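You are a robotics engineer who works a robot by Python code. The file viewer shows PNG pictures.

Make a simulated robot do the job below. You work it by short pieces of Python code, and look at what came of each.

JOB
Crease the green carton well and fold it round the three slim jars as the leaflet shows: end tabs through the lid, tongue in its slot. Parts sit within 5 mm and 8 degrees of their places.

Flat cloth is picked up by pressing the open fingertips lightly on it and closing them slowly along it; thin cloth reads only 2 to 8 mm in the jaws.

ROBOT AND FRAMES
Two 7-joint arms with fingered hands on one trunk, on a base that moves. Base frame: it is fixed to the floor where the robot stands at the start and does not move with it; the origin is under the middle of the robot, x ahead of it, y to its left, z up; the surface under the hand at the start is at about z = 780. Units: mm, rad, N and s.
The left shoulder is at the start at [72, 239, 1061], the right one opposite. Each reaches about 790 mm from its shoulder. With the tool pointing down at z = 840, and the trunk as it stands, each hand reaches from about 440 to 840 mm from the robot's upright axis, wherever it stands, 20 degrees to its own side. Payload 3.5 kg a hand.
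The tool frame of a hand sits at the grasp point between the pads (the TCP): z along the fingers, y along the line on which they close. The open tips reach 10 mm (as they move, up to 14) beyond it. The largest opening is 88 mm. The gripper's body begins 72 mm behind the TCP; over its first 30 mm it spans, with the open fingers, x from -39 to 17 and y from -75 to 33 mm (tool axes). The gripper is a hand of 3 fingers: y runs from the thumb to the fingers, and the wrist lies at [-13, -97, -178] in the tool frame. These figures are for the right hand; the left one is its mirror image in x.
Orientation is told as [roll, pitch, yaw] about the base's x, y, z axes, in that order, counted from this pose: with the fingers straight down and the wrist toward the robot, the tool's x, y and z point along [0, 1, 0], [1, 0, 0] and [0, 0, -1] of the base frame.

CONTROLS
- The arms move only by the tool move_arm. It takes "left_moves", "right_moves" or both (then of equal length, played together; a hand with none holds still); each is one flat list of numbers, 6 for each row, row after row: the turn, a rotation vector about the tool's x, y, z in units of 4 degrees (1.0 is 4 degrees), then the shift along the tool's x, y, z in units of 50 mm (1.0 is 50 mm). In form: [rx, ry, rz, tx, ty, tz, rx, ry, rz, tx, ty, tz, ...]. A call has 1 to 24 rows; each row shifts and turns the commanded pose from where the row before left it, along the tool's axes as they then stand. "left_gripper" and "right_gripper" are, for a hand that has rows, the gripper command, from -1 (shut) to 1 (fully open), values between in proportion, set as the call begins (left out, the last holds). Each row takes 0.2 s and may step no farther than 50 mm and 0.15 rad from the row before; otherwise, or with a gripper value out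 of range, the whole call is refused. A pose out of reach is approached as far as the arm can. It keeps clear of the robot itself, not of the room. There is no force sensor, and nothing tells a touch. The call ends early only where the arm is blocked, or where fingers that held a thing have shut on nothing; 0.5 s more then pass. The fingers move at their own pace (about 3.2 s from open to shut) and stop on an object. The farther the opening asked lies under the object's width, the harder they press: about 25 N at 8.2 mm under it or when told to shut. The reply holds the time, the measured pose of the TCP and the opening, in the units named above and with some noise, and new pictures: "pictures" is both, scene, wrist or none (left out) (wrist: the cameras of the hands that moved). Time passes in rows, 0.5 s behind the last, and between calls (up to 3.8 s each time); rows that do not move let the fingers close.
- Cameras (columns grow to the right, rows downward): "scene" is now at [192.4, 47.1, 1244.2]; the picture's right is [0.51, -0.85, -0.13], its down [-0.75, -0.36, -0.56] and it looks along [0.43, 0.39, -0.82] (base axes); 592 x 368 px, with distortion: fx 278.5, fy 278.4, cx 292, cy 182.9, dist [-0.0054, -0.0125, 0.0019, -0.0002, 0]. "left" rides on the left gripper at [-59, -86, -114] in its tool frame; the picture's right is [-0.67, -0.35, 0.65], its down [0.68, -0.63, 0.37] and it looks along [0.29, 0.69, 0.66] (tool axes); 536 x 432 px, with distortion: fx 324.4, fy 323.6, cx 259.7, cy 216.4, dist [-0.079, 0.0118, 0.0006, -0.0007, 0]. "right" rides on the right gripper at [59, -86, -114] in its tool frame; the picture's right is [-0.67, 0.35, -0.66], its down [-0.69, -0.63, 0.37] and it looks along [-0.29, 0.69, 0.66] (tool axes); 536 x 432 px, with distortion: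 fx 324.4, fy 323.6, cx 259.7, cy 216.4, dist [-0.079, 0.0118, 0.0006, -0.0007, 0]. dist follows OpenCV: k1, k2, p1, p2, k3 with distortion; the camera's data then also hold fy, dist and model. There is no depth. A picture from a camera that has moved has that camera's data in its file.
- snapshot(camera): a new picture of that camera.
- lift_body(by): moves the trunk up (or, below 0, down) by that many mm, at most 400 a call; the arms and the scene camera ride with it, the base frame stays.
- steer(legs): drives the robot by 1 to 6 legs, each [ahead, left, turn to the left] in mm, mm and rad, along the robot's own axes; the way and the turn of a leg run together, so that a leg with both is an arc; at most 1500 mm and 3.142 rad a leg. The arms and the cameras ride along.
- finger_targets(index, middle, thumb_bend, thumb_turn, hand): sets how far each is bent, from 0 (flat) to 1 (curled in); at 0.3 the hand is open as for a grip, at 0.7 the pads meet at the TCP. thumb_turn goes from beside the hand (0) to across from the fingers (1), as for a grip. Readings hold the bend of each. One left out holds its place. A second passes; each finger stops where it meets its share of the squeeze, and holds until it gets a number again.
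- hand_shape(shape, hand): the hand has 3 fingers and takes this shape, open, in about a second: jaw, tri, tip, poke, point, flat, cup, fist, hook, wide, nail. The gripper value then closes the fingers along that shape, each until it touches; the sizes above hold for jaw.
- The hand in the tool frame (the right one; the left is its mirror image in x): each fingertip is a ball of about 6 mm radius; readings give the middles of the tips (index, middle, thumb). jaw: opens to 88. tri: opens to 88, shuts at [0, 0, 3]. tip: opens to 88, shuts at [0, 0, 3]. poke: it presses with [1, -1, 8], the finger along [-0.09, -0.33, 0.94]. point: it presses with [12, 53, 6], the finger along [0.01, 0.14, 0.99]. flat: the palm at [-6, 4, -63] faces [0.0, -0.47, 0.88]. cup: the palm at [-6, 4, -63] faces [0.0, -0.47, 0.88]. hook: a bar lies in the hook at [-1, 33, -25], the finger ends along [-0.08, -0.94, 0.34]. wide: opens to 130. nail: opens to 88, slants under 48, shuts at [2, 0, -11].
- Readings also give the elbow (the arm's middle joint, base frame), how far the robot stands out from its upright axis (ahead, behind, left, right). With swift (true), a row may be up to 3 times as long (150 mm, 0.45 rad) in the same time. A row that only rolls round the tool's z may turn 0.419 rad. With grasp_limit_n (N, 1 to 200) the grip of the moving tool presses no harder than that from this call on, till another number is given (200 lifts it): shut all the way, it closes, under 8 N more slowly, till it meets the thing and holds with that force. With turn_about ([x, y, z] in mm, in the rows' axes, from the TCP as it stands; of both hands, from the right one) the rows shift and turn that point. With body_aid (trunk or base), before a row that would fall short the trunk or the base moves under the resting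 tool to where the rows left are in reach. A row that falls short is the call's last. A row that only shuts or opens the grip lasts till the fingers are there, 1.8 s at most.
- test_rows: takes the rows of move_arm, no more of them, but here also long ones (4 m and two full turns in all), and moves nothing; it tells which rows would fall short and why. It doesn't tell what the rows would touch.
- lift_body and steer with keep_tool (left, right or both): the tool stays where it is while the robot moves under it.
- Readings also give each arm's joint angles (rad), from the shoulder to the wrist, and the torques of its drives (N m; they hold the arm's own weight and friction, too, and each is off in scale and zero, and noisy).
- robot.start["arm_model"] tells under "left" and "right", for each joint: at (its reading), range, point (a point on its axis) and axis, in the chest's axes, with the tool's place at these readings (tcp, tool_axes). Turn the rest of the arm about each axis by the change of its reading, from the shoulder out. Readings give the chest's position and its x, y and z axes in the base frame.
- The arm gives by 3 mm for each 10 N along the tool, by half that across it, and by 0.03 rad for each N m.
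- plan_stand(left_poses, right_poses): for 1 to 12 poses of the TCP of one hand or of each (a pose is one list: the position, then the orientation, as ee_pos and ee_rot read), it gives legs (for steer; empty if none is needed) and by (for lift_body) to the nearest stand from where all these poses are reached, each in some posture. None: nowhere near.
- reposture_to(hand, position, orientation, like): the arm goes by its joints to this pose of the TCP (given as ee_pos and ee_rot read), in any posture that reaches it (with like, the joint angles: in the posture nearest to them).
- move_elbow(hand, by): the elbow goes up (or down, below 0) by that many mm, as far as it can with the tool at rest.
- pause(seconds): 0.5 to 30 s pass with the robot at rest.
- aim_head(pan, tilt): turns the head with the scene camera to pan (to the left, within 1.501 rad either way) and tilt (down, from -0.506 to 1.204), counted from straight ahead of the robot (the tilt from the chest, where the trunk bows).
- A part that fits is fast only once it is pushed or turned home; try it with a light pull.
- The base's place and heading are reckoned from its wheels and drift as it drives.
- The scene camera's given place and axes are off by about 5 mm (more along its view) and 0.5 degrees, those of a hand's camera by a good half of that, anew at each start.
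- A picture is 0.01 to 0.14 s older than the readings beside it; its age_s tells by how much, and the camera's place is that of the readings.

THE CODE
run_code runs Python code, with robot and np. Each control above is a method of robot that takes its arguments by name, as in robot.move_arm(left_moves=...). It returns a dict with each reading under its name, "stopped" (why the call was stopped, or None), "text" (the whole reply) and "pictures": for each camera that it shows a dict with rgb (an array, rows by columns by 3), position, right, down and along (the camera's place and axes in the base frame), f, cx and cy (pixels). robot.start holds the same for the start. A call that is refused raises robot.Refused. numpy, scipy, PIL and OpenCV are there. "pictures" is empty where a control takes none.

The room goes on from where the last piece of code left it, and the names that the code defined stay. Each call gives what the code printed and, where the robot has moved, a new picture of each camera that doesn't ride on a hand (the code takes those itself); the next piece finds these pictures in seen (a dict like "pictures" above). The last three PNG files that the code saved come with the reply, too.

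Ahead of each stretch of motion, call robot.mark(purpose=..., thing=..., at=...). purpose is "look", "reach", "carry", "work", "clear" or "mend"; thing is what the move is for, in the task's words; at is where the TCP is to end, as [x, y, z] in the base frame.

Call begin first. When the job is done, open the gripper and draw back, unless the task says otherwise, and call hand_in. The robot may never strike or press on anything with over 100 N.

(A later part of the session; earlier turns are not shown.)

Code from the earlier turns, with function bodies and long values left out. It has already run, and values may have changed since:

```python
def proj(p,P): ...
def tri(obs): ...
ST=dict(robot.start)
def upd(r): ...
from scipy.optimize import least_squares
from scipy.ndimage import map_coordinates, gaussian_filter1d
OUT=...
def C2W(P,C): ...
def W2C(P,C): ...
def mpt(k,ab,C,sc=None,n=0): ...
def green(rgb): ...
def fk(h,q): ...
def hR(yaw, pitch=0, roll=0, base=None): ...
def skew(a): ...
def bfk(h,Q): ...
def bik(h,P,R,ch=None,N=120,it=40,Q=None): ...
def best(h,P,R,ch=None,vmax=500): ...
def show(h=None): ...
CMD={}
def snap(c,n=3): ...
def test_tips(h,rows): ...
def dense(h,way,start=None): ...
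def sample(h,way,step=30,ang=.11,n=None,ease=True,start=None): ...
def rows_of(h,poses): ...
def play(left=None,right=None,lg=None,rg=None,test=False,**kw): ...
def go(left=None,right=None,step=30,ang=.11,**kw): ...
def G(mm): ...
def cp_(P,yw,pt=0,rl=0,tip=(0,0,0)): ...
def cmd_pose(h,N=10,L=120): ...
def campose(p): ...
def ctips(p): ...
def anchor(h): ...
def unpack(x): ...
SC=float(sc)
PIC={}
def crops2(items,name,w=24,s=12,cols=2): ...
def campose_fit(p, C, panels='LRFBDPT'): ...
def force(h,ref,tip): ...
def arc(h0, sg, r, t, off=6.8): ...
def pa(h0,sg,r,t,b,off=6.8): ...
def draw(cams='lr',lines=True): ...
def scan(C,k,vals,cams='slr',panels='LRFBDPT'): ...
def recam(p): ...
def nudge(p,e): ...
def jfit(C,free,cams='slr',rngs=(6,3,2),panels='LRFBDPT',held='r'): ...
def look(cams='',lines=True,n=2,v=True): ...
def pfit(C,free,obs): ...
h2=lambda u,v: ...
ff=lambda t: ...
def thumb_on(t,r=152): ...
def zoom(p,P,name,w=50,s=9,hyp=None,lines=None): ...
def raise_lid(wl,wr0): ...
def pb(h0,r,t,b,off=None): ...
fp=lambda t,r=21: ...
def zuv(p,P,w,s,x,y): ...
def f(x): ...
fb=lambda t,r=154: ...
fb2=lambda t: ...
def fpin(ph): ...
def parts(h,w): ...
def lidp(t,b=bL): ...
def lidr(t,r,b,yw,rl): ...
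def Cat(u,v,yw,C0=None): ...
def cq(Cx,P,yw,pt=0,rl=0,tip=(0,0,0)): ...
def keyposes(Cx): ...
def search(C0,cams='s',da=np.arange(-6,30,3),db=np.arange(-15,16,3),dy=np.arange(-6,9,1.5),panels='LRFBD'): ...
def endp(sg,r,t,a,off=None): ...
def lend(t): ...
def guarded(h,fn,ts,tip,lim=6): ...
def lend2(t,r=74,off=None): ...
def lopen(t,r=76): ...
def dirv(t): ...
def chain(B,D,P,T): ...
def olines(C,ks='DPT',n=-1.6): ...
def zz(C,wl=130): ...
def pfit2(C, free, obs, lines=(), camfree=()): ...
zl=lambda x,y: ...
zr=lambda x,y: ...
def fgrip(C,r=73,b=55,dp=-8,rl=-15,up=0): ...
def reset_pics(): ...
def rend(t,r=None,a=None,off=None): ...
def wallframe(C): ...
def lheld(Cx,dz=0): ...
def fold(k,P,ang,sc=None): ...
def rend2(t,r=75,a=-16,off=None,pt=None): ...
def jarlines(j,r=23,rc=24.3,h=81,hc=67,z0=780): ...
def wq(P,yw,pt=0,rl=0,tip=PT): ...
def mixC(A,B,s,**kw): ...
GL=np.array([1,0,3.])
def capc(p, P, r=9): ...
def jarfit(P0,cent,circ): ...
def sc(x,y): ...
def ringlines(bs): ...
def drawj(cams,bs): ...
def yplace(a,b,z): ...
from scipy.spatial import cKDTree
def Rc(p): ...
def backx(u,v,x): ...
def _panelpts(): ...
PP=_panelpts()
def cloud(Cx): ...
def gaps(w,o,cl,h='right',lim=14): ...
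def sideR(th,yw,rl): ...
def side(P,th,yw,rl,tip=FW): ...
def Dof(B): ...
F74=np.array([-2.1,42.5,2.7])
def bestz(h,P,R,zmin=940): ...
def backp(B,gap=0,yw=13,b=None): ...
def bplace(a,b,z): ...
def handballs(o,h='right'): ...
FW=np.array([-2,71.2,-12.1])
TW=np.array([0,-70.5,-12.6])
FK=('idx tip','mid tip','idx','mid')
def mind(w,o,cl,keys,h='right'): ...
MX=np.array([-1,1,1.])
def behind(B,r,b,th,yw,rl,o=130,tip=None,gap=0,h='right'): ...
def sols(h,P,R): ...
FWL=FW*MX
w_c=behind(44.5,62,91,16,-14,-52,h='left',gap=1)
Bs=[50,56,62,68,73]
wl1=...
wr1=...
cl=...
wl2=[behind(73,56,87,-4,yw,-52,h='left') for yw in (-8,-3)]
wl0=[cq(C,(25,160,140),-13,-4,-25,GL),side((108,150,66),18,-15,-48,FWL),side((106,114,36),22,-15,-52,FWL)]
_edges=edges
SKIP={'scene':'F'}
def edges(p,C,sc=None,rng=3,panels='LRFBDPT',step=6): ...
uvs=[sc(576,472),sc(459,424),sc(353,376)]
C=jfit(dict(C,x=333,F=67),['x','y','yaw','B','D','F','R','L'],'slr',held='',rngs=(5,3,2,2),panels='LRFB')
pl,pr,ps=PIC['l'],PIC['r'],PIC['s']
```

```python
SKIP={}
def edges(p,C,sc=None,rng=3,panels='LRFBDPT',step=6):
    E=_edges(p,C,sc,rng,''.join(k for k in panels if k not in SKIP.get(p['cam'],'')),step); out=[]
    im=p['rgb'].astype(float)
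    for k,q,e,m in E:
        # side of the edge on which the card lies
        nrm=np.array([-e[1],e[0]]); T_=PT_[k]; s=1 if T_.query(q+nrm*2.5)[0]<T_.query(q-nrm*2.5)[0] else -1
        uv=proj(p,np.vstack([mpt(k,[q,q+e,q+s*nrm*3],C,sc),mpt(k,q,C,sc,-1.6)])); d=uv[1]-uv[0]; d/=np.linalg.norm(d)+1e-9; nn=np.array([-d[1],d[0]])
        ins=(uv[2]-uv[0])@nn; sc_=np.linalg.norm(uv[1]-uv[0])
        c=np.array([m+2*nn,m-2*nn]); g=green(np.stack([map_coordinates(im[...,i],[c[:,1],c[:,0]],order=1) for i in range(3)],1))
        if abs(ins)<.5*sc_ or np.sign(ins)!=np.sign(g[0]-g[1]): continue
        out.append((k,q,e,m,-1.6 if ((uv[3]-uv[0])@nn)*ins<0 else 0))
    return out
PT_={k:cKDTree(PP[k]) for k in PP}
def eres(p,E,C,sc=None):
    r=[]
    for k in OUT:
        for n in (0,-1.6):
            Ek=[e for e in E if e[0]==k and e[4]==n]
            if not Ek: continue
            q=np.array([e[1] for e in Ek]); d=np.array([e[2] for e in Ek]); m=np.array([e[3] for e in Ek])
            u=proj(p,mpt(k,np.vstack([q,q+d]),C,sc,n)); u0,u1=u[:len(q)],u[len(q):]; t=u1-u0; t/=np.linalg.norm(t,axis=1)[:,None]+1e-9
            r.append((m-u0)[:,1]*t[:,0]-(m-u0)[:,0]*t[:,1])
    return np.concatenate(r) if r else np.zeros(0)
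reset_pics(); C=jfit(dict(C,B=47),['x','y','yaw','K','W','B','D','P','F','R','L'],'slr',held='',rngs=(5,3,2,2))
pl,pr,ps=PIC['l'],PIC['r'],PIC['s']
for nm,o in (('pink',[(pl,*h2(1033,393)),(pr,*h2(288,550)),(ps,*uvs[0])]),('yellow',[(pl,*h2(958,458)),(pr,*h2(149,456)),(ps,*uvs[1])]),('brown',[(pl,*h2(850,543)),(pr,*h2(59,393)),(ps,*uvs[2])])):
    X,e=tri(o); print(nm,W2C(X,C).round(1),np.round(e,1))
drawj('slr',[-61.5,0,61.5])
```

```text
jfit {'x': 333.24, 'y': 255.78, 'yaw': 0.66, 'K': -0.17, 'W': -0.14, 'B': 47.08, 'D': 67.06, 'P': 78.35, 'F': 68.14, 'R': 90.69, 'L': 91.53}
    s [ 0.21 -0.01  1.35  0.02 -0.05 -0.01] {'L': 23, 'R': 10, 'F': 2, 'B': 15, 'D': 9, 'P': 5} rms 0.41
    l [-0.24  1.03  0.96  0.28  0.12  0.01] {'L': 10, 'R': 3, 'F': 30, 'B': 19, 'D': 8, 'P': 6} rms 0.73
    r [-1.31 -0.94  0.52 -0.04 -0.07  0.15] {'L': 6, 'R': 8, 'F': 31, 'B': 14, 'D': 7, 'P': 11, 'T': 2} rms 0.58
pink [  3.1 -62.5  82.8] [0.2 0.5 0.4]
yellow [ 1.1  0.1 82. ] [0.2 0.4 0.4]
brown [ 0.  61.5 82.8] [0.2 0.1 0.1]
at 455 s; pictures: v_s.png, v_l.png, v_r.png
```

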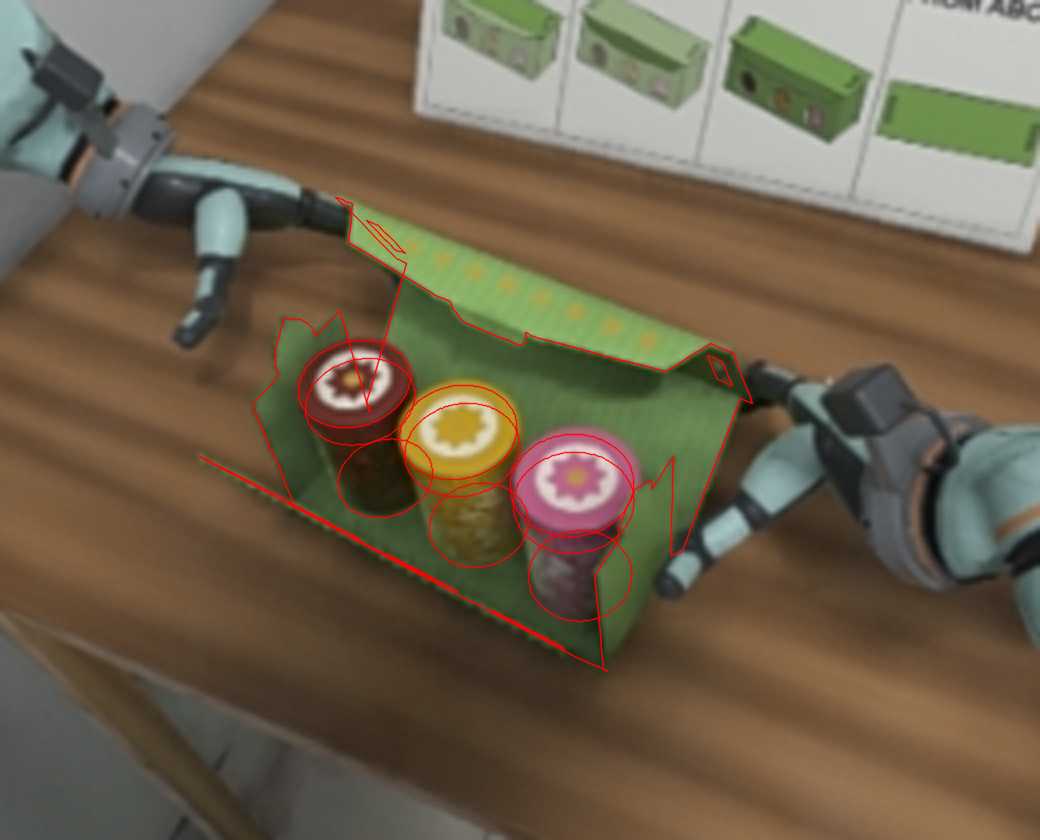

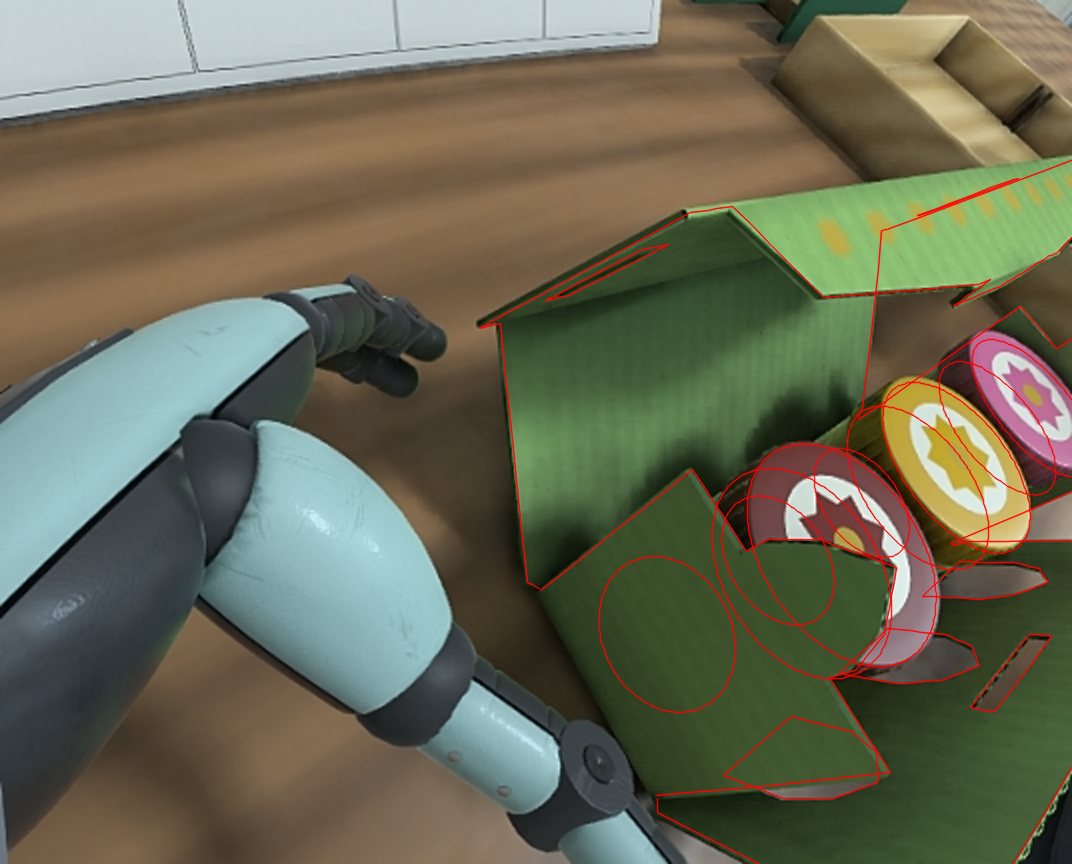

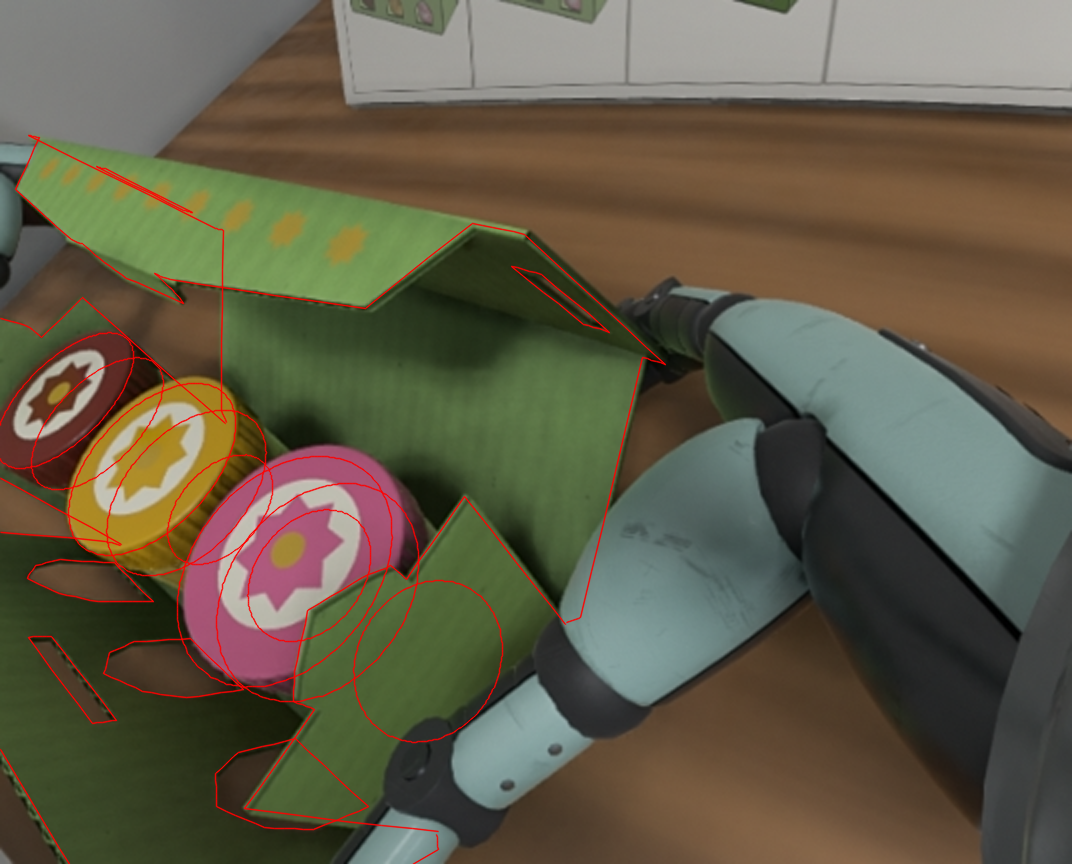

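```python
def capcentre(p,P):
    # middle of the white disc, seen on the cap's plane
    P=np.array(P,float)
    for it in range(2):
        g=np.arange(-24,24.01,.25); X,Y=np.meshgrid(g,g); uv=proj(p,np.c_[P[0]+X.ravel(),P[1]+Y.ravel(),np.full(X.size,P[2])])
        im=np.stack([map_coordinates(p['rgb'][...,i].astype(float),[uv[:,1],uv[:,0]],order=1) for i in range(3)],1).reshape(len(g),len(g),3)
        w=im.min(2); rr=np.hypot(X,Y); hi=np.percentile(w[rr<18],90); lo=np.median(w[(rr>20)&(rr<23)]); pts=[]
        for t in np.linspace(0,2*np.pi,72,endpoint=False):
            rs=np.arange(13,23,.1); v=map_coordinates(w,[(rs*np.sin(t)+24)*4,(rs*np.cos(t)+24)*4],order=1); j=np.where((v[:-1]>(hi+lo)/2)&(v[1:]<=(hi+lo)/2))[0]
            if len(j): pts.append(rs[j[-1]]*np.array([np.cos(t),np.sin(t)]))
        pts=np.array(pts); s=least_squares(lambda x:np.linalg.norm(pts-x[:2],axis=1)-x[2],[0,0,17],loss='cauchy',f_scale=.3); P[:2]+=s.x[:2]
    return proj(p,P)[0]
def jars(views={'pink':'slr','yellow':'slr','brown':'sr'},guess={'pink':(2,-62),'yellow':(1,0),'brown':(0,61.5)}):
    out={}
    for nm,cs in views.items():
        X,e=tri([(PIC[c],*capcentre(PIC[c],C2W((*guess[nm],82.5),C))) for c in cs]); out[nm]=X; print(nm,W2C(X,C).round(1),np.round(e,1))
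    return out
C.update(K=0,W=0); jars()
upd(robot.pause(seconds=15)); look('',n=3,v=False)
C=jfit(C,['x','y','yaw','B','D','P','F','R','L'],'slr',held='',rngs=(4,3,2)); J=jars()
```

```text
pink [  3.1 -62.1  82.5] [0.3 0.1 0.3]
yellow [ 1.4  0.6 82.7] [0.3 0.1 0.2]
brown [ 0.1 61.5 83.3] [0.2 0.2]
jfit {'x': 333.09, 'y': 255.61, 'yaw': 0.65, 'B': 46.93, 'D': 67.04, 'P': 78.15, 'F': 68.38, 'R': 90.7, 'L': 91.49}
    s [ 0.16 -0.06  1.46  0.02 -0.03 -0.02] {'L': 22, 'R': 11, 'F': 1, 'B': 16, 'D': 8, 'P': 5} rms 0.38
    l [-0.08  1.4   0.32  0.07  0.05  0.07] {'L': 10, 'R': 4, 'F': 29, 'B': 19, 'D': 8, 'P': 5} rms 0.71
    r [-1.06 -0.62  0.92 -0.09 -0.06  0.12] {'L': 6, 'R': 8, 'F': 36, 'B': 14, 'D': 7, 'P': 10, 'T': 2} rms 0.52
pink [  3.2 -62.   82.9] [0.1 0.1 0.2]
yellow [ 1.5  0.6 83. ] [0.  0.  0.1]
brown [ 0.2 61.8 83.3] [0.1 0.1]
at 470 s; pictures: scene
```

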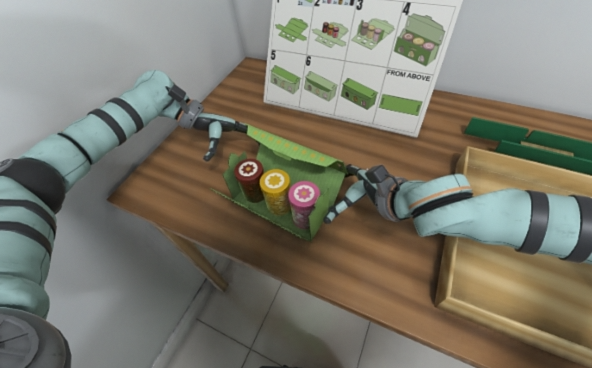

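```python
look('lrs',lines=False)
```

```text
left err [-0.6 -0.2  1.2] tips [[105.3, 108.8, 43.2], [102.9, 116.7, 31.1], [-22.0, 149.1, 90.7]] op 129.7 tq [10.41, 10.19, 5.28, 0.78, 0.48, 0.09, 0.03] q [ 0.88  1.18 -0.66  1.15  2.75 -1.66  0.47] elb 142 464 998
right err [ 1.  -0.   3.5] tips [[100.8, -80.5, 55.7], [99.0, -86.7, 43.3], [-28.1, -123.6, 95.1]] op 130.0 tq [13.71, 2.25, 7.65, 1.85, -0.28, 0.14, 0.16] q [ 1.47  0.7  -1.44  1.89  0.86 -0.69  2.47] elb 322 -340 1026
at 470 s; pictures: v_l.png, v_r.png, v_s.png
```

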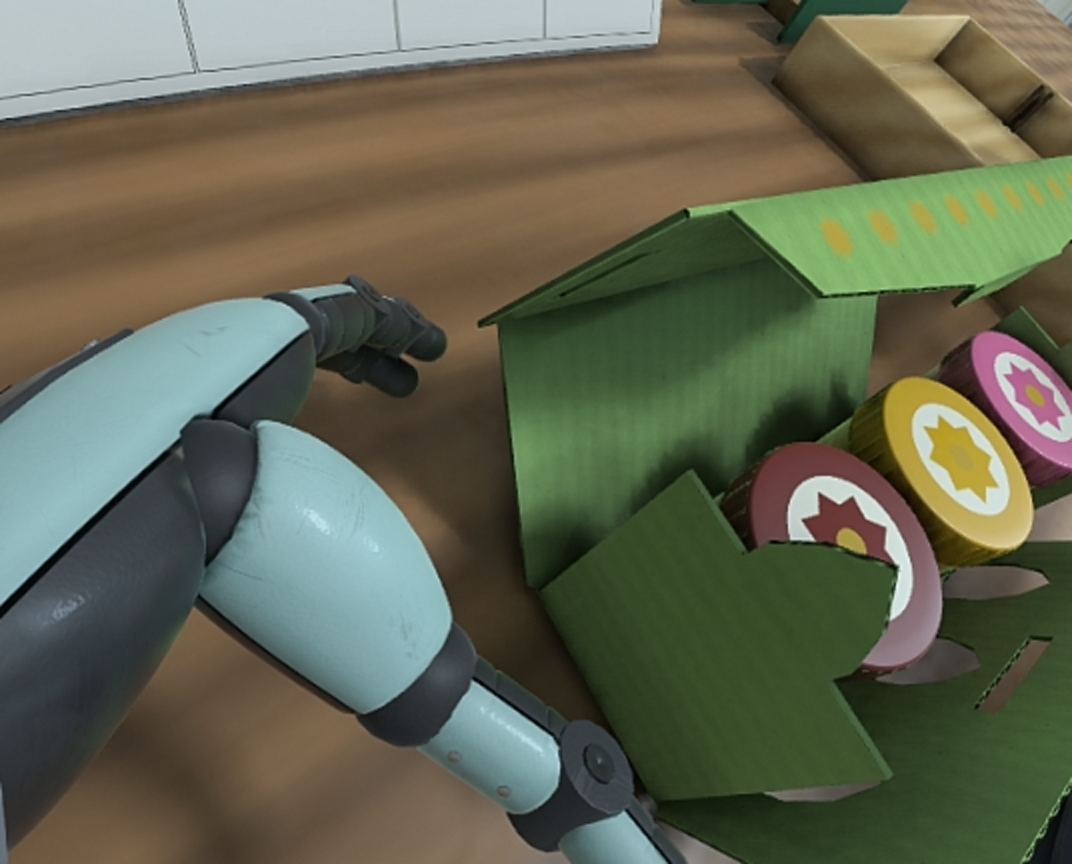

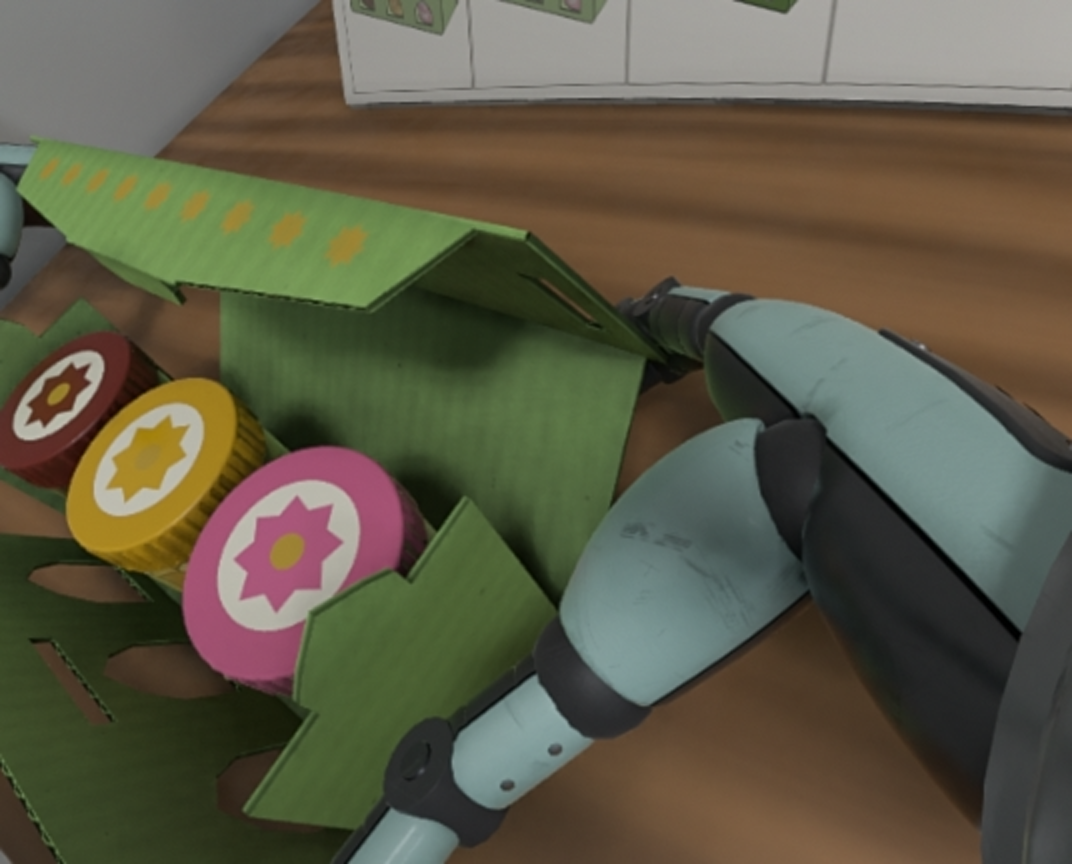

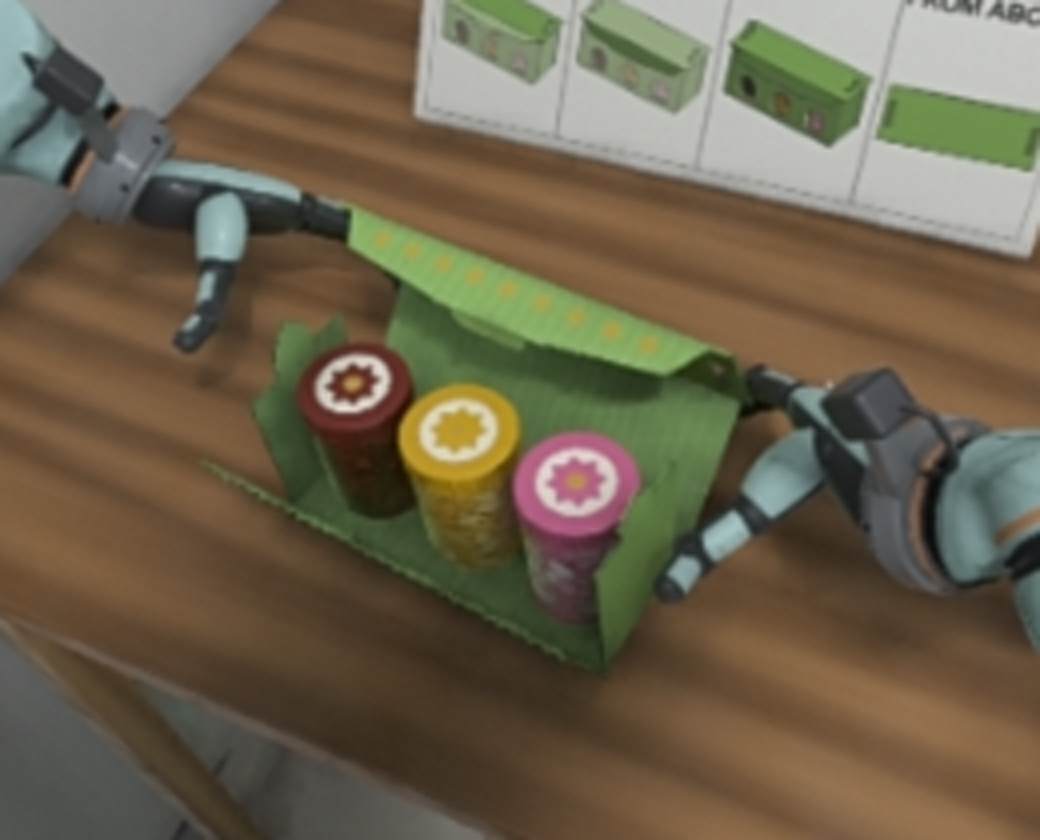

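```python
print(FK)
print('now R',W2C(CMD['right'][0]+CMD['right'][1]@FW,C).round(1),gaps(CMD['right'],130,cloud(C),'right'))
print('now L',W2C(CMD['left'][0]+CMD['left'][1]@FWL,C).round(1),gaps(CMD['left'],130,cloud(C),'left'))
for B,r,b,th in ((47,78,85,20),(55,76,86,19),(62,74,87,17),(70,72,88,15),(77,70,88,14)):
    wl=behind(B,r,b,th,-15,-52,h='left'); wr=behind(B,r+2,-b,th,17,53)
    cl=cloud(dict(C,B=B))
    print(B,'L',W2C(wl[0]+wl[1]@FWL,C).round(1),W2C(wl[0]+wl[1]@TW,C).round(1),gaps(wl,130,cl,'left'))
    print(B,'R',W2C(wr[0]+wr[1]@FW,C).round(1),W2C(wr[0]+wr[1]@TW,C).round(1),gaps(wr,130,cl,'right'))
    print('   chain',np.round(chain(B,67,78.2,83),1).tolist())
print({k:[np.round(np.array(L)[[0,-1]],1).tolist() for L in OUT[k]] for k in 'LR'}, SC)
```

```text
('idx tip', 'mid tip', 'idx', 'mid')
now R [ 98.9 -83.5  45.8] {'idx tip': '3.8B', 'mid tip': '11.3B', 'idx': '3.8B', 'mid': '10.4D'}
now L [105.4 112.9  36. ] {}
47 L [94.8 85.  46.9] [-33.4 120.9  95.6] {'idx tip': '-0.1B', 'mid tip': '7.3B', 'idx': '-0.1B', 'mid': '7.1D'}
47 R [ 95.5 -85.   49.3] [ -31.4 -125.7   97.5] {'idx tip': '-0.1B', 'mid tip': '6.9B', 'idx': '0.1B', 'mid': '6.7D'}
   chain [[92.0, 63.8], [61.2, 132.8], [33.9, 126.9], [34.9, 114.9]]
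55 L [85.5 86.  54.5] [-43.5 121.9 100.9] {'idx tip': '-0.2B', 'mid tip': '6.1B', 'idx': '-0.2B', 'mid': '6.1B'}
55 R [ 86.3 -86.   56.5] [ -41.4 -126.7  102.5] {'idx tip': '-0.0B', 'mid tip': '6.2B', 'idx': '0.1B', 'mid': '6.2B'}
   chain [[82.5, 71.4], [42.5, 135.5], [16.2, 125.9], [18.9, 114.1]]
62 L [76.6 87.  59.4] [-53.9 122.9 101.3] {'idx tip': '-0.1B', 'mid tip': '5.1B', 'idx': '-0.2B', 'mid': '5.1B'}
62 R [ 77.4 -87.   61.3] [ -51.9 -127.7  102.8] {'idx tip': '-0.0B', 'mid tip': '5.4B', 'idx': '-0.0B', 'mid': '5.4B'}
   chain [[73.4, 77.0], [25.9, 135.7], [1.0, 122.9], [5.1, 111.6]]
70 L [66.1 88.  63.7] [-65.8 123.9 101. ] {'idx tip': '0.0B', 'mid tip': '3.6B', 'idx': '-0.0B', 'mid': '4.1B'}
70 R [ 66.6 -88.   65.7] [ -64.1 -128.7  102.7] {'idx tip': '-0.0B', 'mid tip': '3.5B', 'idx': '-0.0B', 'mid': '4.3B'}
   chain [[62.3, 81.9], [7.0, 133.5], [-15.8, 117.4], [-10.1, 106.7]]
77 L [56.7 88.  65.7] [-75.9 123.9 100.7] {'idx tip': '-0.0B', 'mid tip': '2.0B', 'idx': '0.4B', 'mid': '3.1B'}
77 R [ 57.1 -88.   67.7] [ -74.1 -128.7  102.3] {'idx tip': '-0.1B', 'mid tip': '2.1B', 'idx': '0.6B', 'mid': '3.6B'}
   chain [[52.1, 85.0], [-9.0, 129.4], [-29.8, 110.6], [-22.8, 100.7]]
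{'L': [[[32.7, 99.0], [-38.3, 99.0]]], 'R': [[[32.7, -99.0], [-38.3, -99.0]]]} 0.9707835917941209
at 470 s; pictures: none, as the robot has not moved
```

```python
wl=[behind(47,76,104,21,-15,-52,gap=4,h='left'),behind(47,78,86,20,-15,-52,gap=1.5,h='left')]
w0=side((101,104,40),21,-15,-52,FWL); wl[0]=w0
cl=cloud(C)
print([gaps(w,130,cl,'left',6) for w in sample('left',wl,5)])
WL=[behind(55,77,86,19,-15,-52,gap=.5,h='left'),behind(62,76,87,17,-15,-52,gap=.3,h='left')]
WR=[behind(55,79,-85,18,17,52.5,gap=3),behind(62,77,-87,17,17,53,gap=2.5)]
robot.mark(purpose='reach',thing='back of the green carton',at=wl[-1][0].tolist())
go(left=wl,step=9)
robot.mark(purpose='work',thing='back of the green carton',at=WL[-1][0].tolist())
go(left=WL,right=WR,step=4)
look('',v=True)
C0=dict(C); C=dict(C,B=62.)
C=scan(C,'B',np.arange(50,68,1.))
C=jfit(C,['x','y','yaw','B','D','P','F','L','R'],'slr'); draw('lrs')
```

```text
[{}, {}, {}, {}, {'idx tip': '5.5B', 'idx': '5.5B'}, {'idx tip': '3.8B', 'idx': '3.7B'}, {'idx tip': '2.1B', 'idx': '2.1B'}, {'idx tip': '1.3B', 'idx': '1.3B'}]
left err [-0.9  0.4  3.4] tips [[76.9, 83.2, 70.0], [75.7, 91.4, 58.0], [-53.9, 124.1, 106.6]] op 129.7 tq [9.03, 10.51, 5.61, 0.59, 0.49, 0.0, 0.04] q [ 0.68  1.27 -0.48  1.45  2.68 -1.49  0.47] elb 97 483 999
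right err [0.6 1.3 2.7] tips [[81.4, -81.6, 69.0], [79.6, -88.5, 57.6], [-49.0, -126.4, 104.9]] op 130.0 tq [13.55, 2.2, 7.51, 1.83, -0.29, 0.13, 0.11] q [ 1.41  0.71 -1.38  1.99  0.77 -0.77  2.55] elb 313 -348 1010
scan B 66.0 187 142
jfit {'x': 332.98, 'y': 255.63, 'yaw': 0.49, 'B': 65.55, 'D': 67.68, 'P': 81.07, 'F': 68.33, 'L': 91.48, 'R': 90.59}
    s [ 0.22  0.16  0.5   0.02 -0.02 -0.  ] {'L': 17, 'R': 10, 'F': 1, 'B': 13, 'D': 12, 'P': 15} rms 0.41
    l [-0.31  0.1  -0.08 -0.05  0.03 -0.02] {'L': 8, 'R': 15, 'F': 50, 'B': 8, 'P': 12} rms 0.44
    r [-1.21 -1.81 -1.15 -0.06  0.1   0.04] {'L': 17, 'R': 6, 'F': 43, 'B': 8, 'P': 10} rms 0.47
at 473 s; pictures: scene, v_l.png, v_r.png, v_s.png
```

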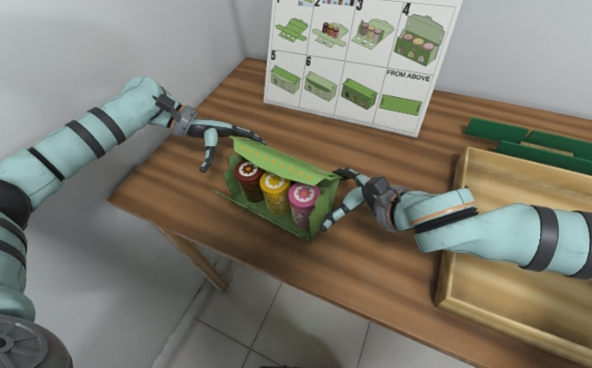

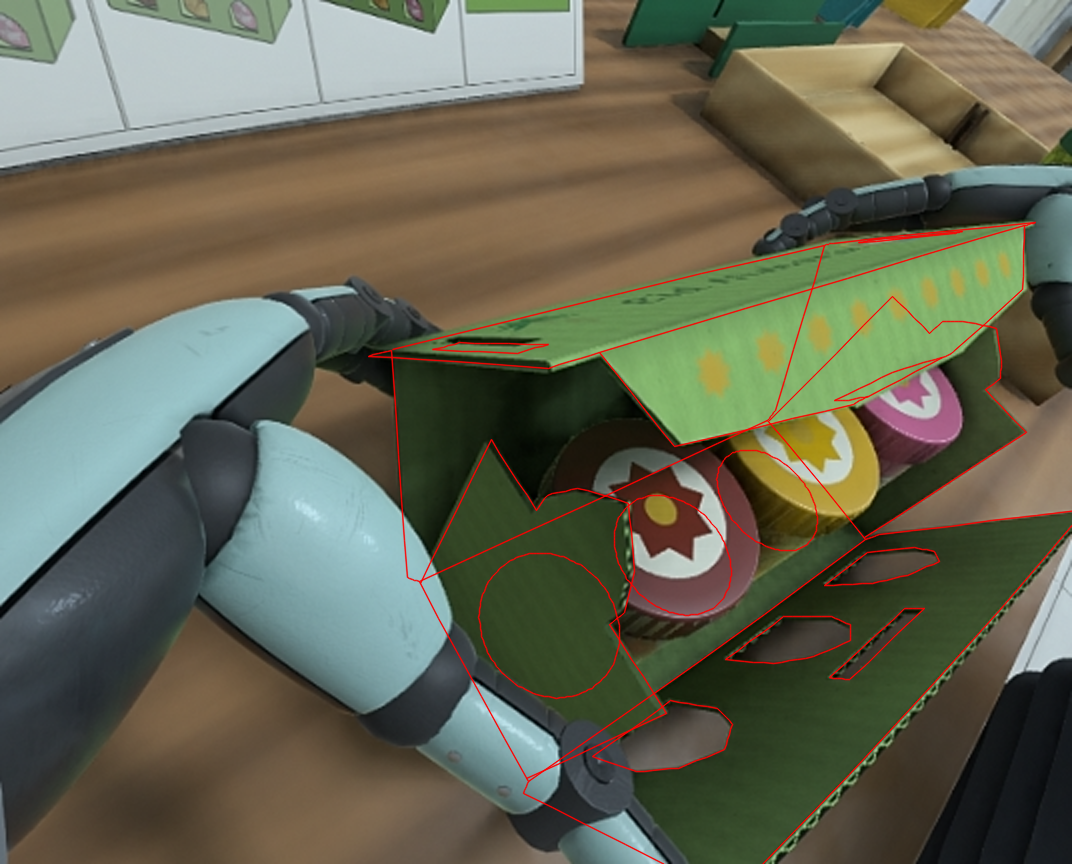

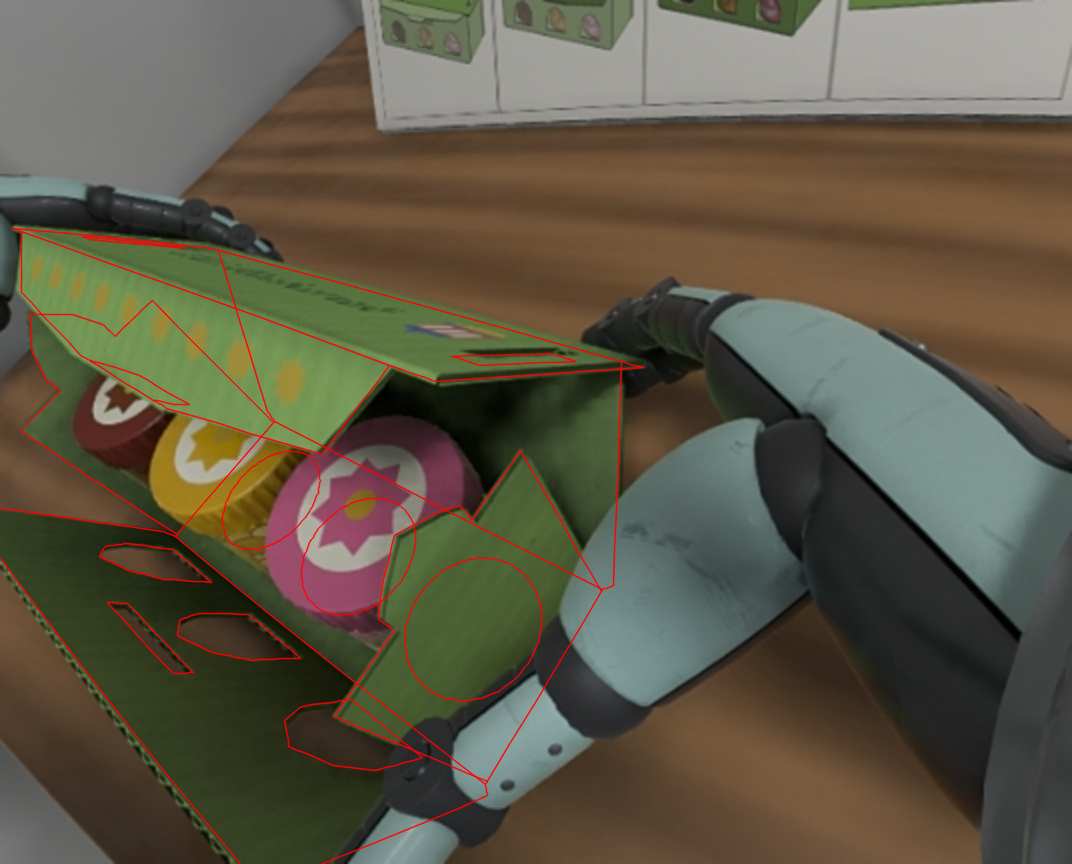

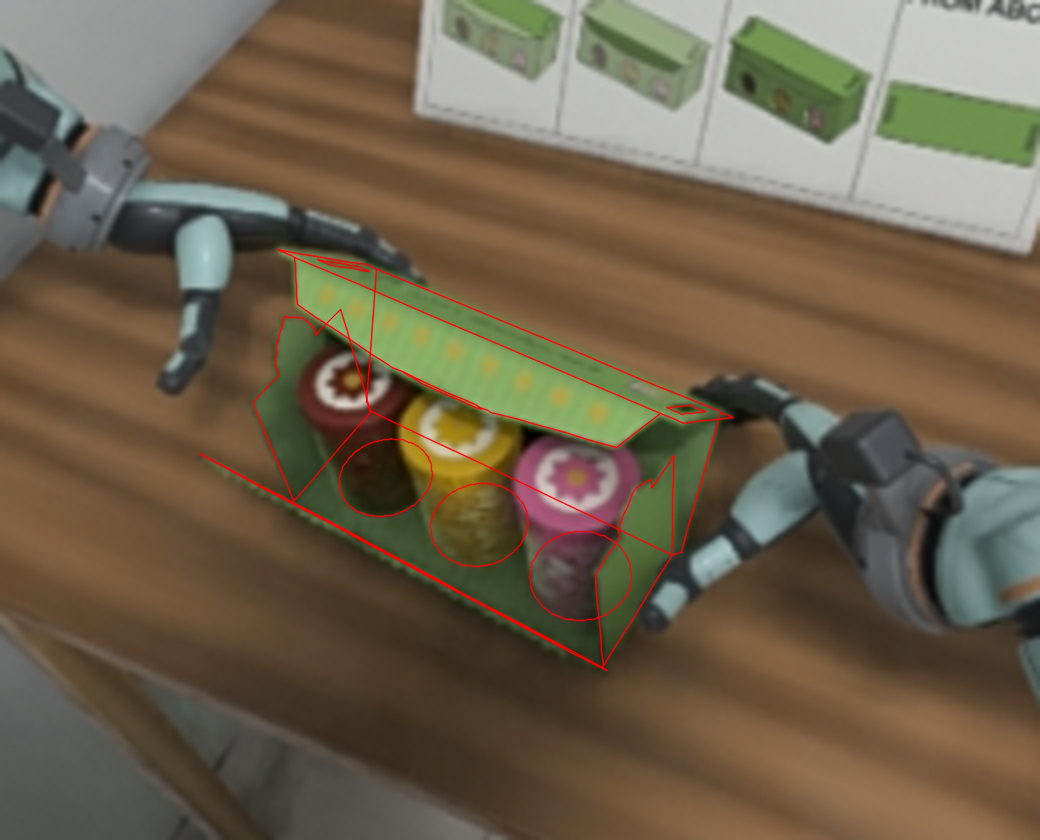

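```python
print('tabL',W2C(mpt('L',OUT['L'][0],C),C)[::max(1,len(OUT['L'][0])//30)].round(1).tolist())
def ftip(o,h='left'):
    hb=handballs(o,h); return (hb['idx tip'][0,:3]+hb['mid tip'][0,:3])/2,hb['th tip'][0,:3]
for o in (130,120,110,100,90,80,74): print(o,np.round(ftip(o),1).tolist())
print('now L',gaps(CMD['left'],130,cloud(C),'left'),'R',gaps(CMD['right'],130,cloud(C),'right'))
for c,h in (('l','left'),('r','right')):
    w=campose(PIC[c]); print(h,'cam pose',(W2C(w[0],C)-W2C(CMD[h][0],C)).round(1),gaps(w,130,cloud(C),h))
WL=[behind(69,70,90,10,-14,-52,gap=4,h='left'),behind(73,62,93,1,-12,-52,gap=4,h='left'),behind(75,60,94,-4,-3,-52,gap=4,h='left')]
WR=[behind(69,74,-88,15,17,53,gap=3),behind(73,72,-88,14,17,53,gap=2.5),behind(75,72,-88,14,17,53,gap=2.5)]
SL=sample('left',WL,5,.11,12); 
for i,w in enumerate(SL):
    B=np.interp(i,[-1,3,7,11],[65.5,69,73,75]); print(round(B,1),W2C(w[0]+w[1]@FWL,C).round(1),W2C(w[0]+w[1]@TW,C).round(1),gaps(w,130,cloud(dict(C,B=B)),'left'))
go(left=WL,right=WR,step=5,test=True)
```

```text
tabL [[31.7, 96.1, 0.0], [31.7, 93.9, 86.4], [11.6, 93.9, 86.4], [11.6, 93.7, 93.2], [7.0, 93.4, 103.6], [-2.7, 93.2, 113.8], [-12.4, 93.4, 103.6], [-17.1, 93.7, 93.2], [-17.1, 93.9, 86.4], [-37.2, 93.9, 86.4], [-37.2, 96.1, 0.0]]
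130 [[2.1, 71.0, -12.1], [0.0, -70.4, -12.5]]
120 [[2.1, 65.1, -8.3], [0.0, -66.3, -8.7]]
110 [[2.1, 60.2, -4.9], [0.0, -61.2, -5.7]]
100 [[2.1, 55.3, -1.5], [0.0, -56.1, -2.6]]
90 [[2.1, 50.5, 1.8], [0.0, -51.0, 0.4]]
80 [[2.1, 45.5, 2.6], [0.0, -46.2, 1.4]]
74 [[2.1, 42.5, 2.7], [0.0, -43.4, 1.6]]
now L {'idx tip': '5.5B', 'mid tip': '9.9B', 'idx': '5.5B', 'mid': '10.0B'} R {'idx tip': '8.0B', 'mid tip': '12.3B', 'idx': '8.0B', 'mid': '12.7B'}
left cam pose [-0.9  0.4  3.4] {'idx tip': '3.6B', 'mid tip': '7.8B', 'idx': '3.8B', 'mid': '7.9B'}
right cam pose [0.6 1.3 2.7] {'idx tip': '7.5B', 'mid tip': '11.7B', 'idx': '7.9B', 'mid': '12.1B'}
66.4 [76.9 87.6 60.5] [-54.6 122.8 100. ] {'idx tip': '5.9B', 'mid tip': '10.4B', 'idx': '5.9B', 'mid': '10.5B'}
67.2 [75.1 88.5 59.6] [-57.9 123.1  94.1] {'idx tip': '5.5B', 'mid tip': '10.3B', 'idx': '5.3B', 'mid': '10.4B'}
68.1 [73.3 89.3 58.6] [-61.1 123.3  88.2] {'idx tip': '4.9B', 'mid tip': '10.0B', 'idx': '4.5B', 'mid': '10.2B'}
69.0 [71.8 90.2 57.5] [-63.8 123.4  82.1] {'idx tip': '4.7B', 'mid tip': '10.0B', 'idx': '3.8B', 'mid': '10.4B'}
70.0 [71.4 90.8 55.7] [-65.1 123.   75.7] {'idx tip': '5.9B', 'mid tip': '11.5B', 'idx': '4.2D', 'mid': '11.9B'}
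71.0 [71.  91.5 53.9] [-66.4 122.6  69.3] {'idx tip': '7.0B', 'mid tip': '12.8B', 'idx': '3.8D', 'mid': '13.2B'}
72.0 [70.5 92.1 52.1] [-67.6 122.2  62.8] {'idx tip': '7.9B', 'mid tip': '14.0B', 'idx': '3.8D'}
73.0 [69.9 92.8 50.3] [-68.7 121.8  56.3] {'idx tip': '8.6B', 'idx': '4.2D'}
73.5 [69.8 93.2 49.2] [-69.8 117.4  51. ] {'idx tip': '8.9B', 'th tip': '12.3F', 'idx': '4.0D'}
74.0 [69.8 93.5 48.4] [-70.8 110.7  46.3] {'idx tip': '9.2B', 'th tip': '8.2F', 'idx': '3.8D', 'thumb': '13.2F'}
74.5 [69.6 93.9 47.7] [-71.6 104.   41.6] {'idx tip': '9.3B', 'th tip': '4.3F', 'idx': '3.7D', 'thumb': '6.7F'}
75.0 [69.4 94.  47.3] [-71.9 100.6  39.3] {'idx tip': '9.5B', 'th tip': '2.4F', 'idx': '3.9D', 'thumb': '3.5F'}
11 rows: ['every row is in reach']
at 473 s; pictures: scene
```

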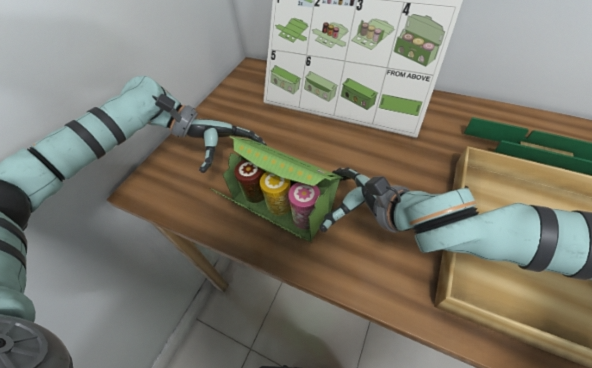

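```python
for z in (38,44,50):
  for b in (84,88):
    for rl in (-52,-58):
        w=side((40.3,b,z),-4,-3,rl,F74*MX)
        print(z,b,rl,W2C(w[0]+w[1]@ftip(74)[1],C).round(1))
        for D in (55,90):
            Cx=dict(C,B=90,F=90,D=D,P=85); P_=[mpt(k,PP[k],Cx,None,-.8) for k in 'DPL']; cl=(cKDTree(np.vstack(P_)),np.concatenate([[k]*len(PP[k]) for k in 'DPL']))
            print('    ',D,gaps(w,74,cl,'left'))
```

```text
38 84 -52 [-45.5  88.   34.3]
     55 {'idx tip': '7.0L', 'mid tip': '4.6L', 'th tip': '-0.2L', 'idx': '5.9D', 'mid': '7.3L', 'thumb': '1.3L'}
     90 {'idx tip': '7.0L', 'mid tip': '4.6L', 'th tip': '-0.2L', 'idx': '6.1D', 'mid': '7.3L', 'thumb': '1.3L'}
38 84 -58 [-45.5  88.3  34.4]
     55 {'idx tip': '6.5L', 'mid tip': '4.8L', 'th tip': '-0.1L', 'idx': '6.3L', 'mid': '7.4L', 'thumb': '2.4L'}
     90 {'idx tip': '6.5L', 'mid tip': '4.8L', 'th tip': '-0.1L', 'idx': '6.3L', 'mid': '7.4L', 'thumb': '2.4L'}
38 88 -52 [-45.5  92.   34.3]
     55 {'idx tip': '5.4L', 'mid tip': '3.1L', 'th tip': '0.4L', 'idx': '5.7L', 'mid': '8.7L', 'thumb': '4.8L'}
     90 {'idx tip': '5.4L', 'mid tip': '3.1L', 'th tip': '0.4L', 'idx': '5.7L', 'mid': '8.7L', 'thumb': '4.8L'}
38 88 -58 [-45.5  92.3  34.4]
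     55 {'idx tip': '5.0L', 'mid tip': '3.3L', 'th tip': '0.4L', 'idx': '5.6L', 'mid': '8.7L', 'thumb': '6.0L'}
     90 {'idx tip': '5.0L', 'mid tip': '3.3L', 'th tip': '0.4L', 'idx': '5.6L', 'mid': '8.7L', 'thumb': '6.0L'}
44 84 -52 [-45.5  88.   40.3]
     55 {'idx tip': '6.9L', 'mid tip': '4.5L', 'th tip': '-0.1L', 'idx': '3.2D', 'mid': '7.3L', 'thumb': '1.4L'}
     90 {'idx tip': '6.9L', 'mid tip': '4.5L', 'th tip': '-0.1L', 'idx': '3.5D', 'mid': '7.3L', 'thumb': '1.4L'}
44 84 -58 [-45.5  88.3  40.4]
     55 {'idx tip': '6.5L', 'mid tip': '4.7L', 'th tip': '-0.1L', 'idx': '6.3L', 'mid': '7.4L', 'thumb': '2.6L'}
     90 {'idx tip': '6.5L', 'mid tip': '4.7L', 'th tip': '-0.1L', 'idx': '6.3L', 'mid': '7.4L', 'thumb': '2.6L'}
44 88 -52 [-45.5  92.   40.3]
     55 {'idx tip': '5.3L', 'mid tip': '3.0L', 'th tip': '0.4L', 'idx': '5.7L', 'mid': '8.7L', 'thumb': '4.9L'}
     90 {'idx tip': '5.3L', 'mid tip': '3.0L', 'th tip': '0.4L', 'idx': '5.7L', 'mid': '8.7L', 'thumb': '4.9L'}
44 88 -58 [-45.5  92.3  40.4]
     55 {'idx tip': '4.9L', 'mid tip': '3.3L', 'th tip': '0.4L', 'idx': '5.6L', 'mid': '8.8L', 'thumb': '6.2L'}
     90 {'idx tip': '4.9L', 'mid tip': '3.3L', 'th tip': '0.4L', 'idx': '5.6L', 'mid': '8.8L', 'thumb': '6.2L'}
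50 84 -52 [-45.5  88.   46.3]
     55 {'idx tip': '6.9L', 'mid tip': '4.5L', 'th tip': '-0.1L', 'idx': '2.7D', 'mid': '7.4L', 'thumb': '1.6L'}
     90 {'idx tip': '6.9L', 'mid tip': '4.5L', 'th tip': '-0.1L', 'idx': '3.0D', 'mid': '7.4L', 'thumb': '1.6L'}
50 84 -58 [-45.5  88.3  46.4]
     55 {'idx tip': '6.4L', 'mid tip': '4.7L', 'th tip': '-0.1L', 'idx': '5.4D', 'mid': '7.5L', 'thumb': '2.7L'}
     90 {'idx tip': '6.4L', 'mid tip': '4.7L', 'th tip': '-0.1L', 'idx': '5.8D', 'mid': '7.5L', 'thumb': '2.7L'}
50 88 -52 [-45.5  92.   46.3]
     55 {'idx tip': '5.3L', 'mid tip': '3.0L', 'th tip': '0.4L', 'idx': '4.7D', 'mid': '8.8L', 'thumb': '5.0L'}
     90 {'idx tip': '5.3L', 'mid tip': '3.0L', 'th tip': '0.4L', 'idx': '5.1D', 'mid': '8.8L', 'thumb': '5.0L'}
50 88 -58 [-45.5  92.3  46.4]
     55 {'idx tip': '4.9L', 'mid tip': '3.2L', 'th tip': '0.5L', 'idx': '5.6L', 'mid': '8.9L', 'thumb': '6.3L'}
     90 {'idx tip': '4.9L', 'mid tip': '3.2L', 'th tip': '0.5L', 'idx': '5.6L', 'mid': '8.9L', 'thumb': '6.3L'}
at 473 s; pictures: none, as the robot has not moved
```

```python
def clampw(o,fa,fb,fz,th=-4,yw=-3,rl=-55): return side((fa,fb,fz),th,yw,rl,ftip(o)[0])
def subcloud(Cx,ks):
    P_=[mpt(k,PP[k],Cx,None,-.8) for k in ks]; return (cKDTree(np.vstack(P_)),np.concatenate([[k]*len(PP[k]) for k in ks]))
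def implied(w,o,h='left',gap=0):
    B=next((B for B in np.arange(62,100,.5) if mind(w,o,subcloud(dict(C,B=B),'BD'),FK,h)>gap),None)
    F=next((F for F in np.arange(50,100,.5) if mind(w,o,subcloud(dict(C,F=F),'F'),('th tip','thumb'),h)>gap and F>60),None)
    return B,F,gaps(w,o,cloud(dict(C,B=B,F=max(F,68.3))),h,7)
for a in [(130,71,90,55,10,-14,-53),(130,67,93,48,1,-12,-55),(130,66,93,46,-4,-2,-55),(110,59,90,44),(100,54,89,43),(90,49.5,88,42),(82,45,87,42),(74,40.3,87,42)]:
    w=clampw(*a); print(a,W2C(w[0],C).round(1),'thumb',W2C(w[0]+w[1]@ftip(a[0])[1],C).round(1),implied(w,a[0]))
print(best('left',*clampw(74,40.3,87,42)))
```

```text
(130, 71, 90, 55, 10, -14, -53) [-0.4 96.6 61.9] thumb [-64.  123.3  80.8] (np.float64(66.5), np.float64(60.5), {'idx tip': '1.8B', 'idx': '0.7D'})
(130, 67, 93, 48, 1, -12, -55) [-4.8 96.9 44. ] thumb [-71.4 121.5  52.4] (np.float64(68.5), np.float64(60.5), {'idx tip': '1.3B', 'idx': '0.3B'})
(130, 66, 93, 46, -4, -2, -55) [-4.8 84.4 35.8] thumb [-75.1  97.1  38.1] (np.float64(71.0), np.float64(64.0), {'idx tip': '2.1B', 'th tip': '2.5F', 'idx': '0.2B', 'thumb': '1.3F'})
(110, 59, 90, 44) [-1.2 87.9 38.7] thumb [-62.2  95.8  37.7] (np.float64(73.5), np.float64(75.5), {'idx tip': '2.0B', 'th tip': '0.3F', 'idx': '0.3B', 'thumb': '2.1F'})
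(100, 54, 89, 43) [-1.3 89.4 40. ] thumb [-57.2  94.5  37.6] (np.float64(77.0), np.float64(80.5), {'idx tip': '1.7B', 'mid tip': '5.6B', 'th tip': '0.2F', 'idx': '0.4B', 'thumb': '1.8F'})
(90, 49.5, 88, 42) [-1.  90.9 41.2] thumb [-51.8  93.3  37.5] (np.float64(80.0), np.float64(60.5), {'idx tip': '0.2B', 'mid tip': '3.4B', 'th tip': '-5.2F', 'idx': '0.4B', 'mid': '5.4B', 'thumb': '5.8F'})
(82, 45, 87, 42) [-1.5 90.4 42. ] thumb [-48.5  91.8  37.9] (np.float64(85.0), np.float64(60.5), {'idx tip': '0.1B', 'mid tip': '2.3B', 'th tip': '-2.0F', 'idx': '2.6B', 'mid': '5.4B', 'thumb': '6.1L'})
(74, 40.3, 87, 42) [-2.2 90.2 42.3] thumb [-45.5  91.2  38.3] (np.float64(62.0), np.float64(60.5), {'idx tip': '5.5L', 'mid tip': '0.9B', 'th tip': '0.3L', 'idx': '5.8L', 'mid': '0.9B', 'thumb': '4.6L'})
mg 0.40 [ 0.25  1.14 -0.14  1.66  2.46 -1.03  0.1 ] elbow u 19 v 480 z 942 | worst v 504
at 473 s; pictures: none, as the robot has not moved
```

```python
WL=[clampw(130,71.5,90,54,10,-14,-53),clampw(130,66.5,93,47,1,-12,-55),clampw(130,64.5,92,45,-4,-2,-55)]
WR=[behind(72,73,-88,15,17,53,gap=1)]
robot.mark(purpose='work',thing='back and front of the green carton',at=WL[-1][0].tolist())
go(left=WL,right=WR,step=5,ang=.08)
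look('',v=True)
C=scan(C,'B',np.arange(62,82,1.))
C=jfit(C,['x','y','yaw','B','D','P','F','L','R'],'slr'); draw('lrs')
```

```text
left err [-2.1 -0.4  1.4] tips [[61.5, 87.2, 52.1], [62.7, 95.3, 40.0], [-79.5, 96.3, 38.8]] op 129.7 tq [5.96, 9.63, 5.31, 1.95, 0.49, 0.08, 0.0] q [ 0.2   1.12 -0.12  1.71  2.41 -0.99  0.11] elb 6 480 937
right err [ 0.1 -0.3  1. ] tips [[65.5, -84.6, 72.1], [64.1, -91.5, 60.7], [-66.3, -128.6, 103.5]] op 130.0 tq [13.0, 1.17, 7.31, 1.8, -0.32, 0.07, 0.18] q [ 1.4   0.7  -1.38  2.05  0.71 -0.87  2.63] elb 310 -345 1006
scan B 75.0 130 97
jfit {'x': 332.65, 'y': 253.29, 'yaw': 1.33, 'B': 74.5, 'D': 67.46, 'P': 83.38, 'F': 68.26, 'L': 91.43, 'R': 90.41}
    s [ 0.12 -0.12  0.86  0.02 -0.03 -0.02] {'L': 17, 'R': 10, 'F': 1, 'B': 12, 'D': 13, 'P': 16} rms 0.44
    l [-0.81  0.92  0.47  0.   -0.06  0.11] {'L': 3, 'R': 3, 'B': 9, 'D': 13, 'T': 2} rms 0.49
    r [ 0.02 -0.07  0.22  0.05 -0.03  0.11] {'L': 12, 'R': 2, 'F': 41, 'B': 8, 'P': 17} rms 0.49
at 476 s; pictures: scene, v_l.png, v_r.png, v_s.png
```

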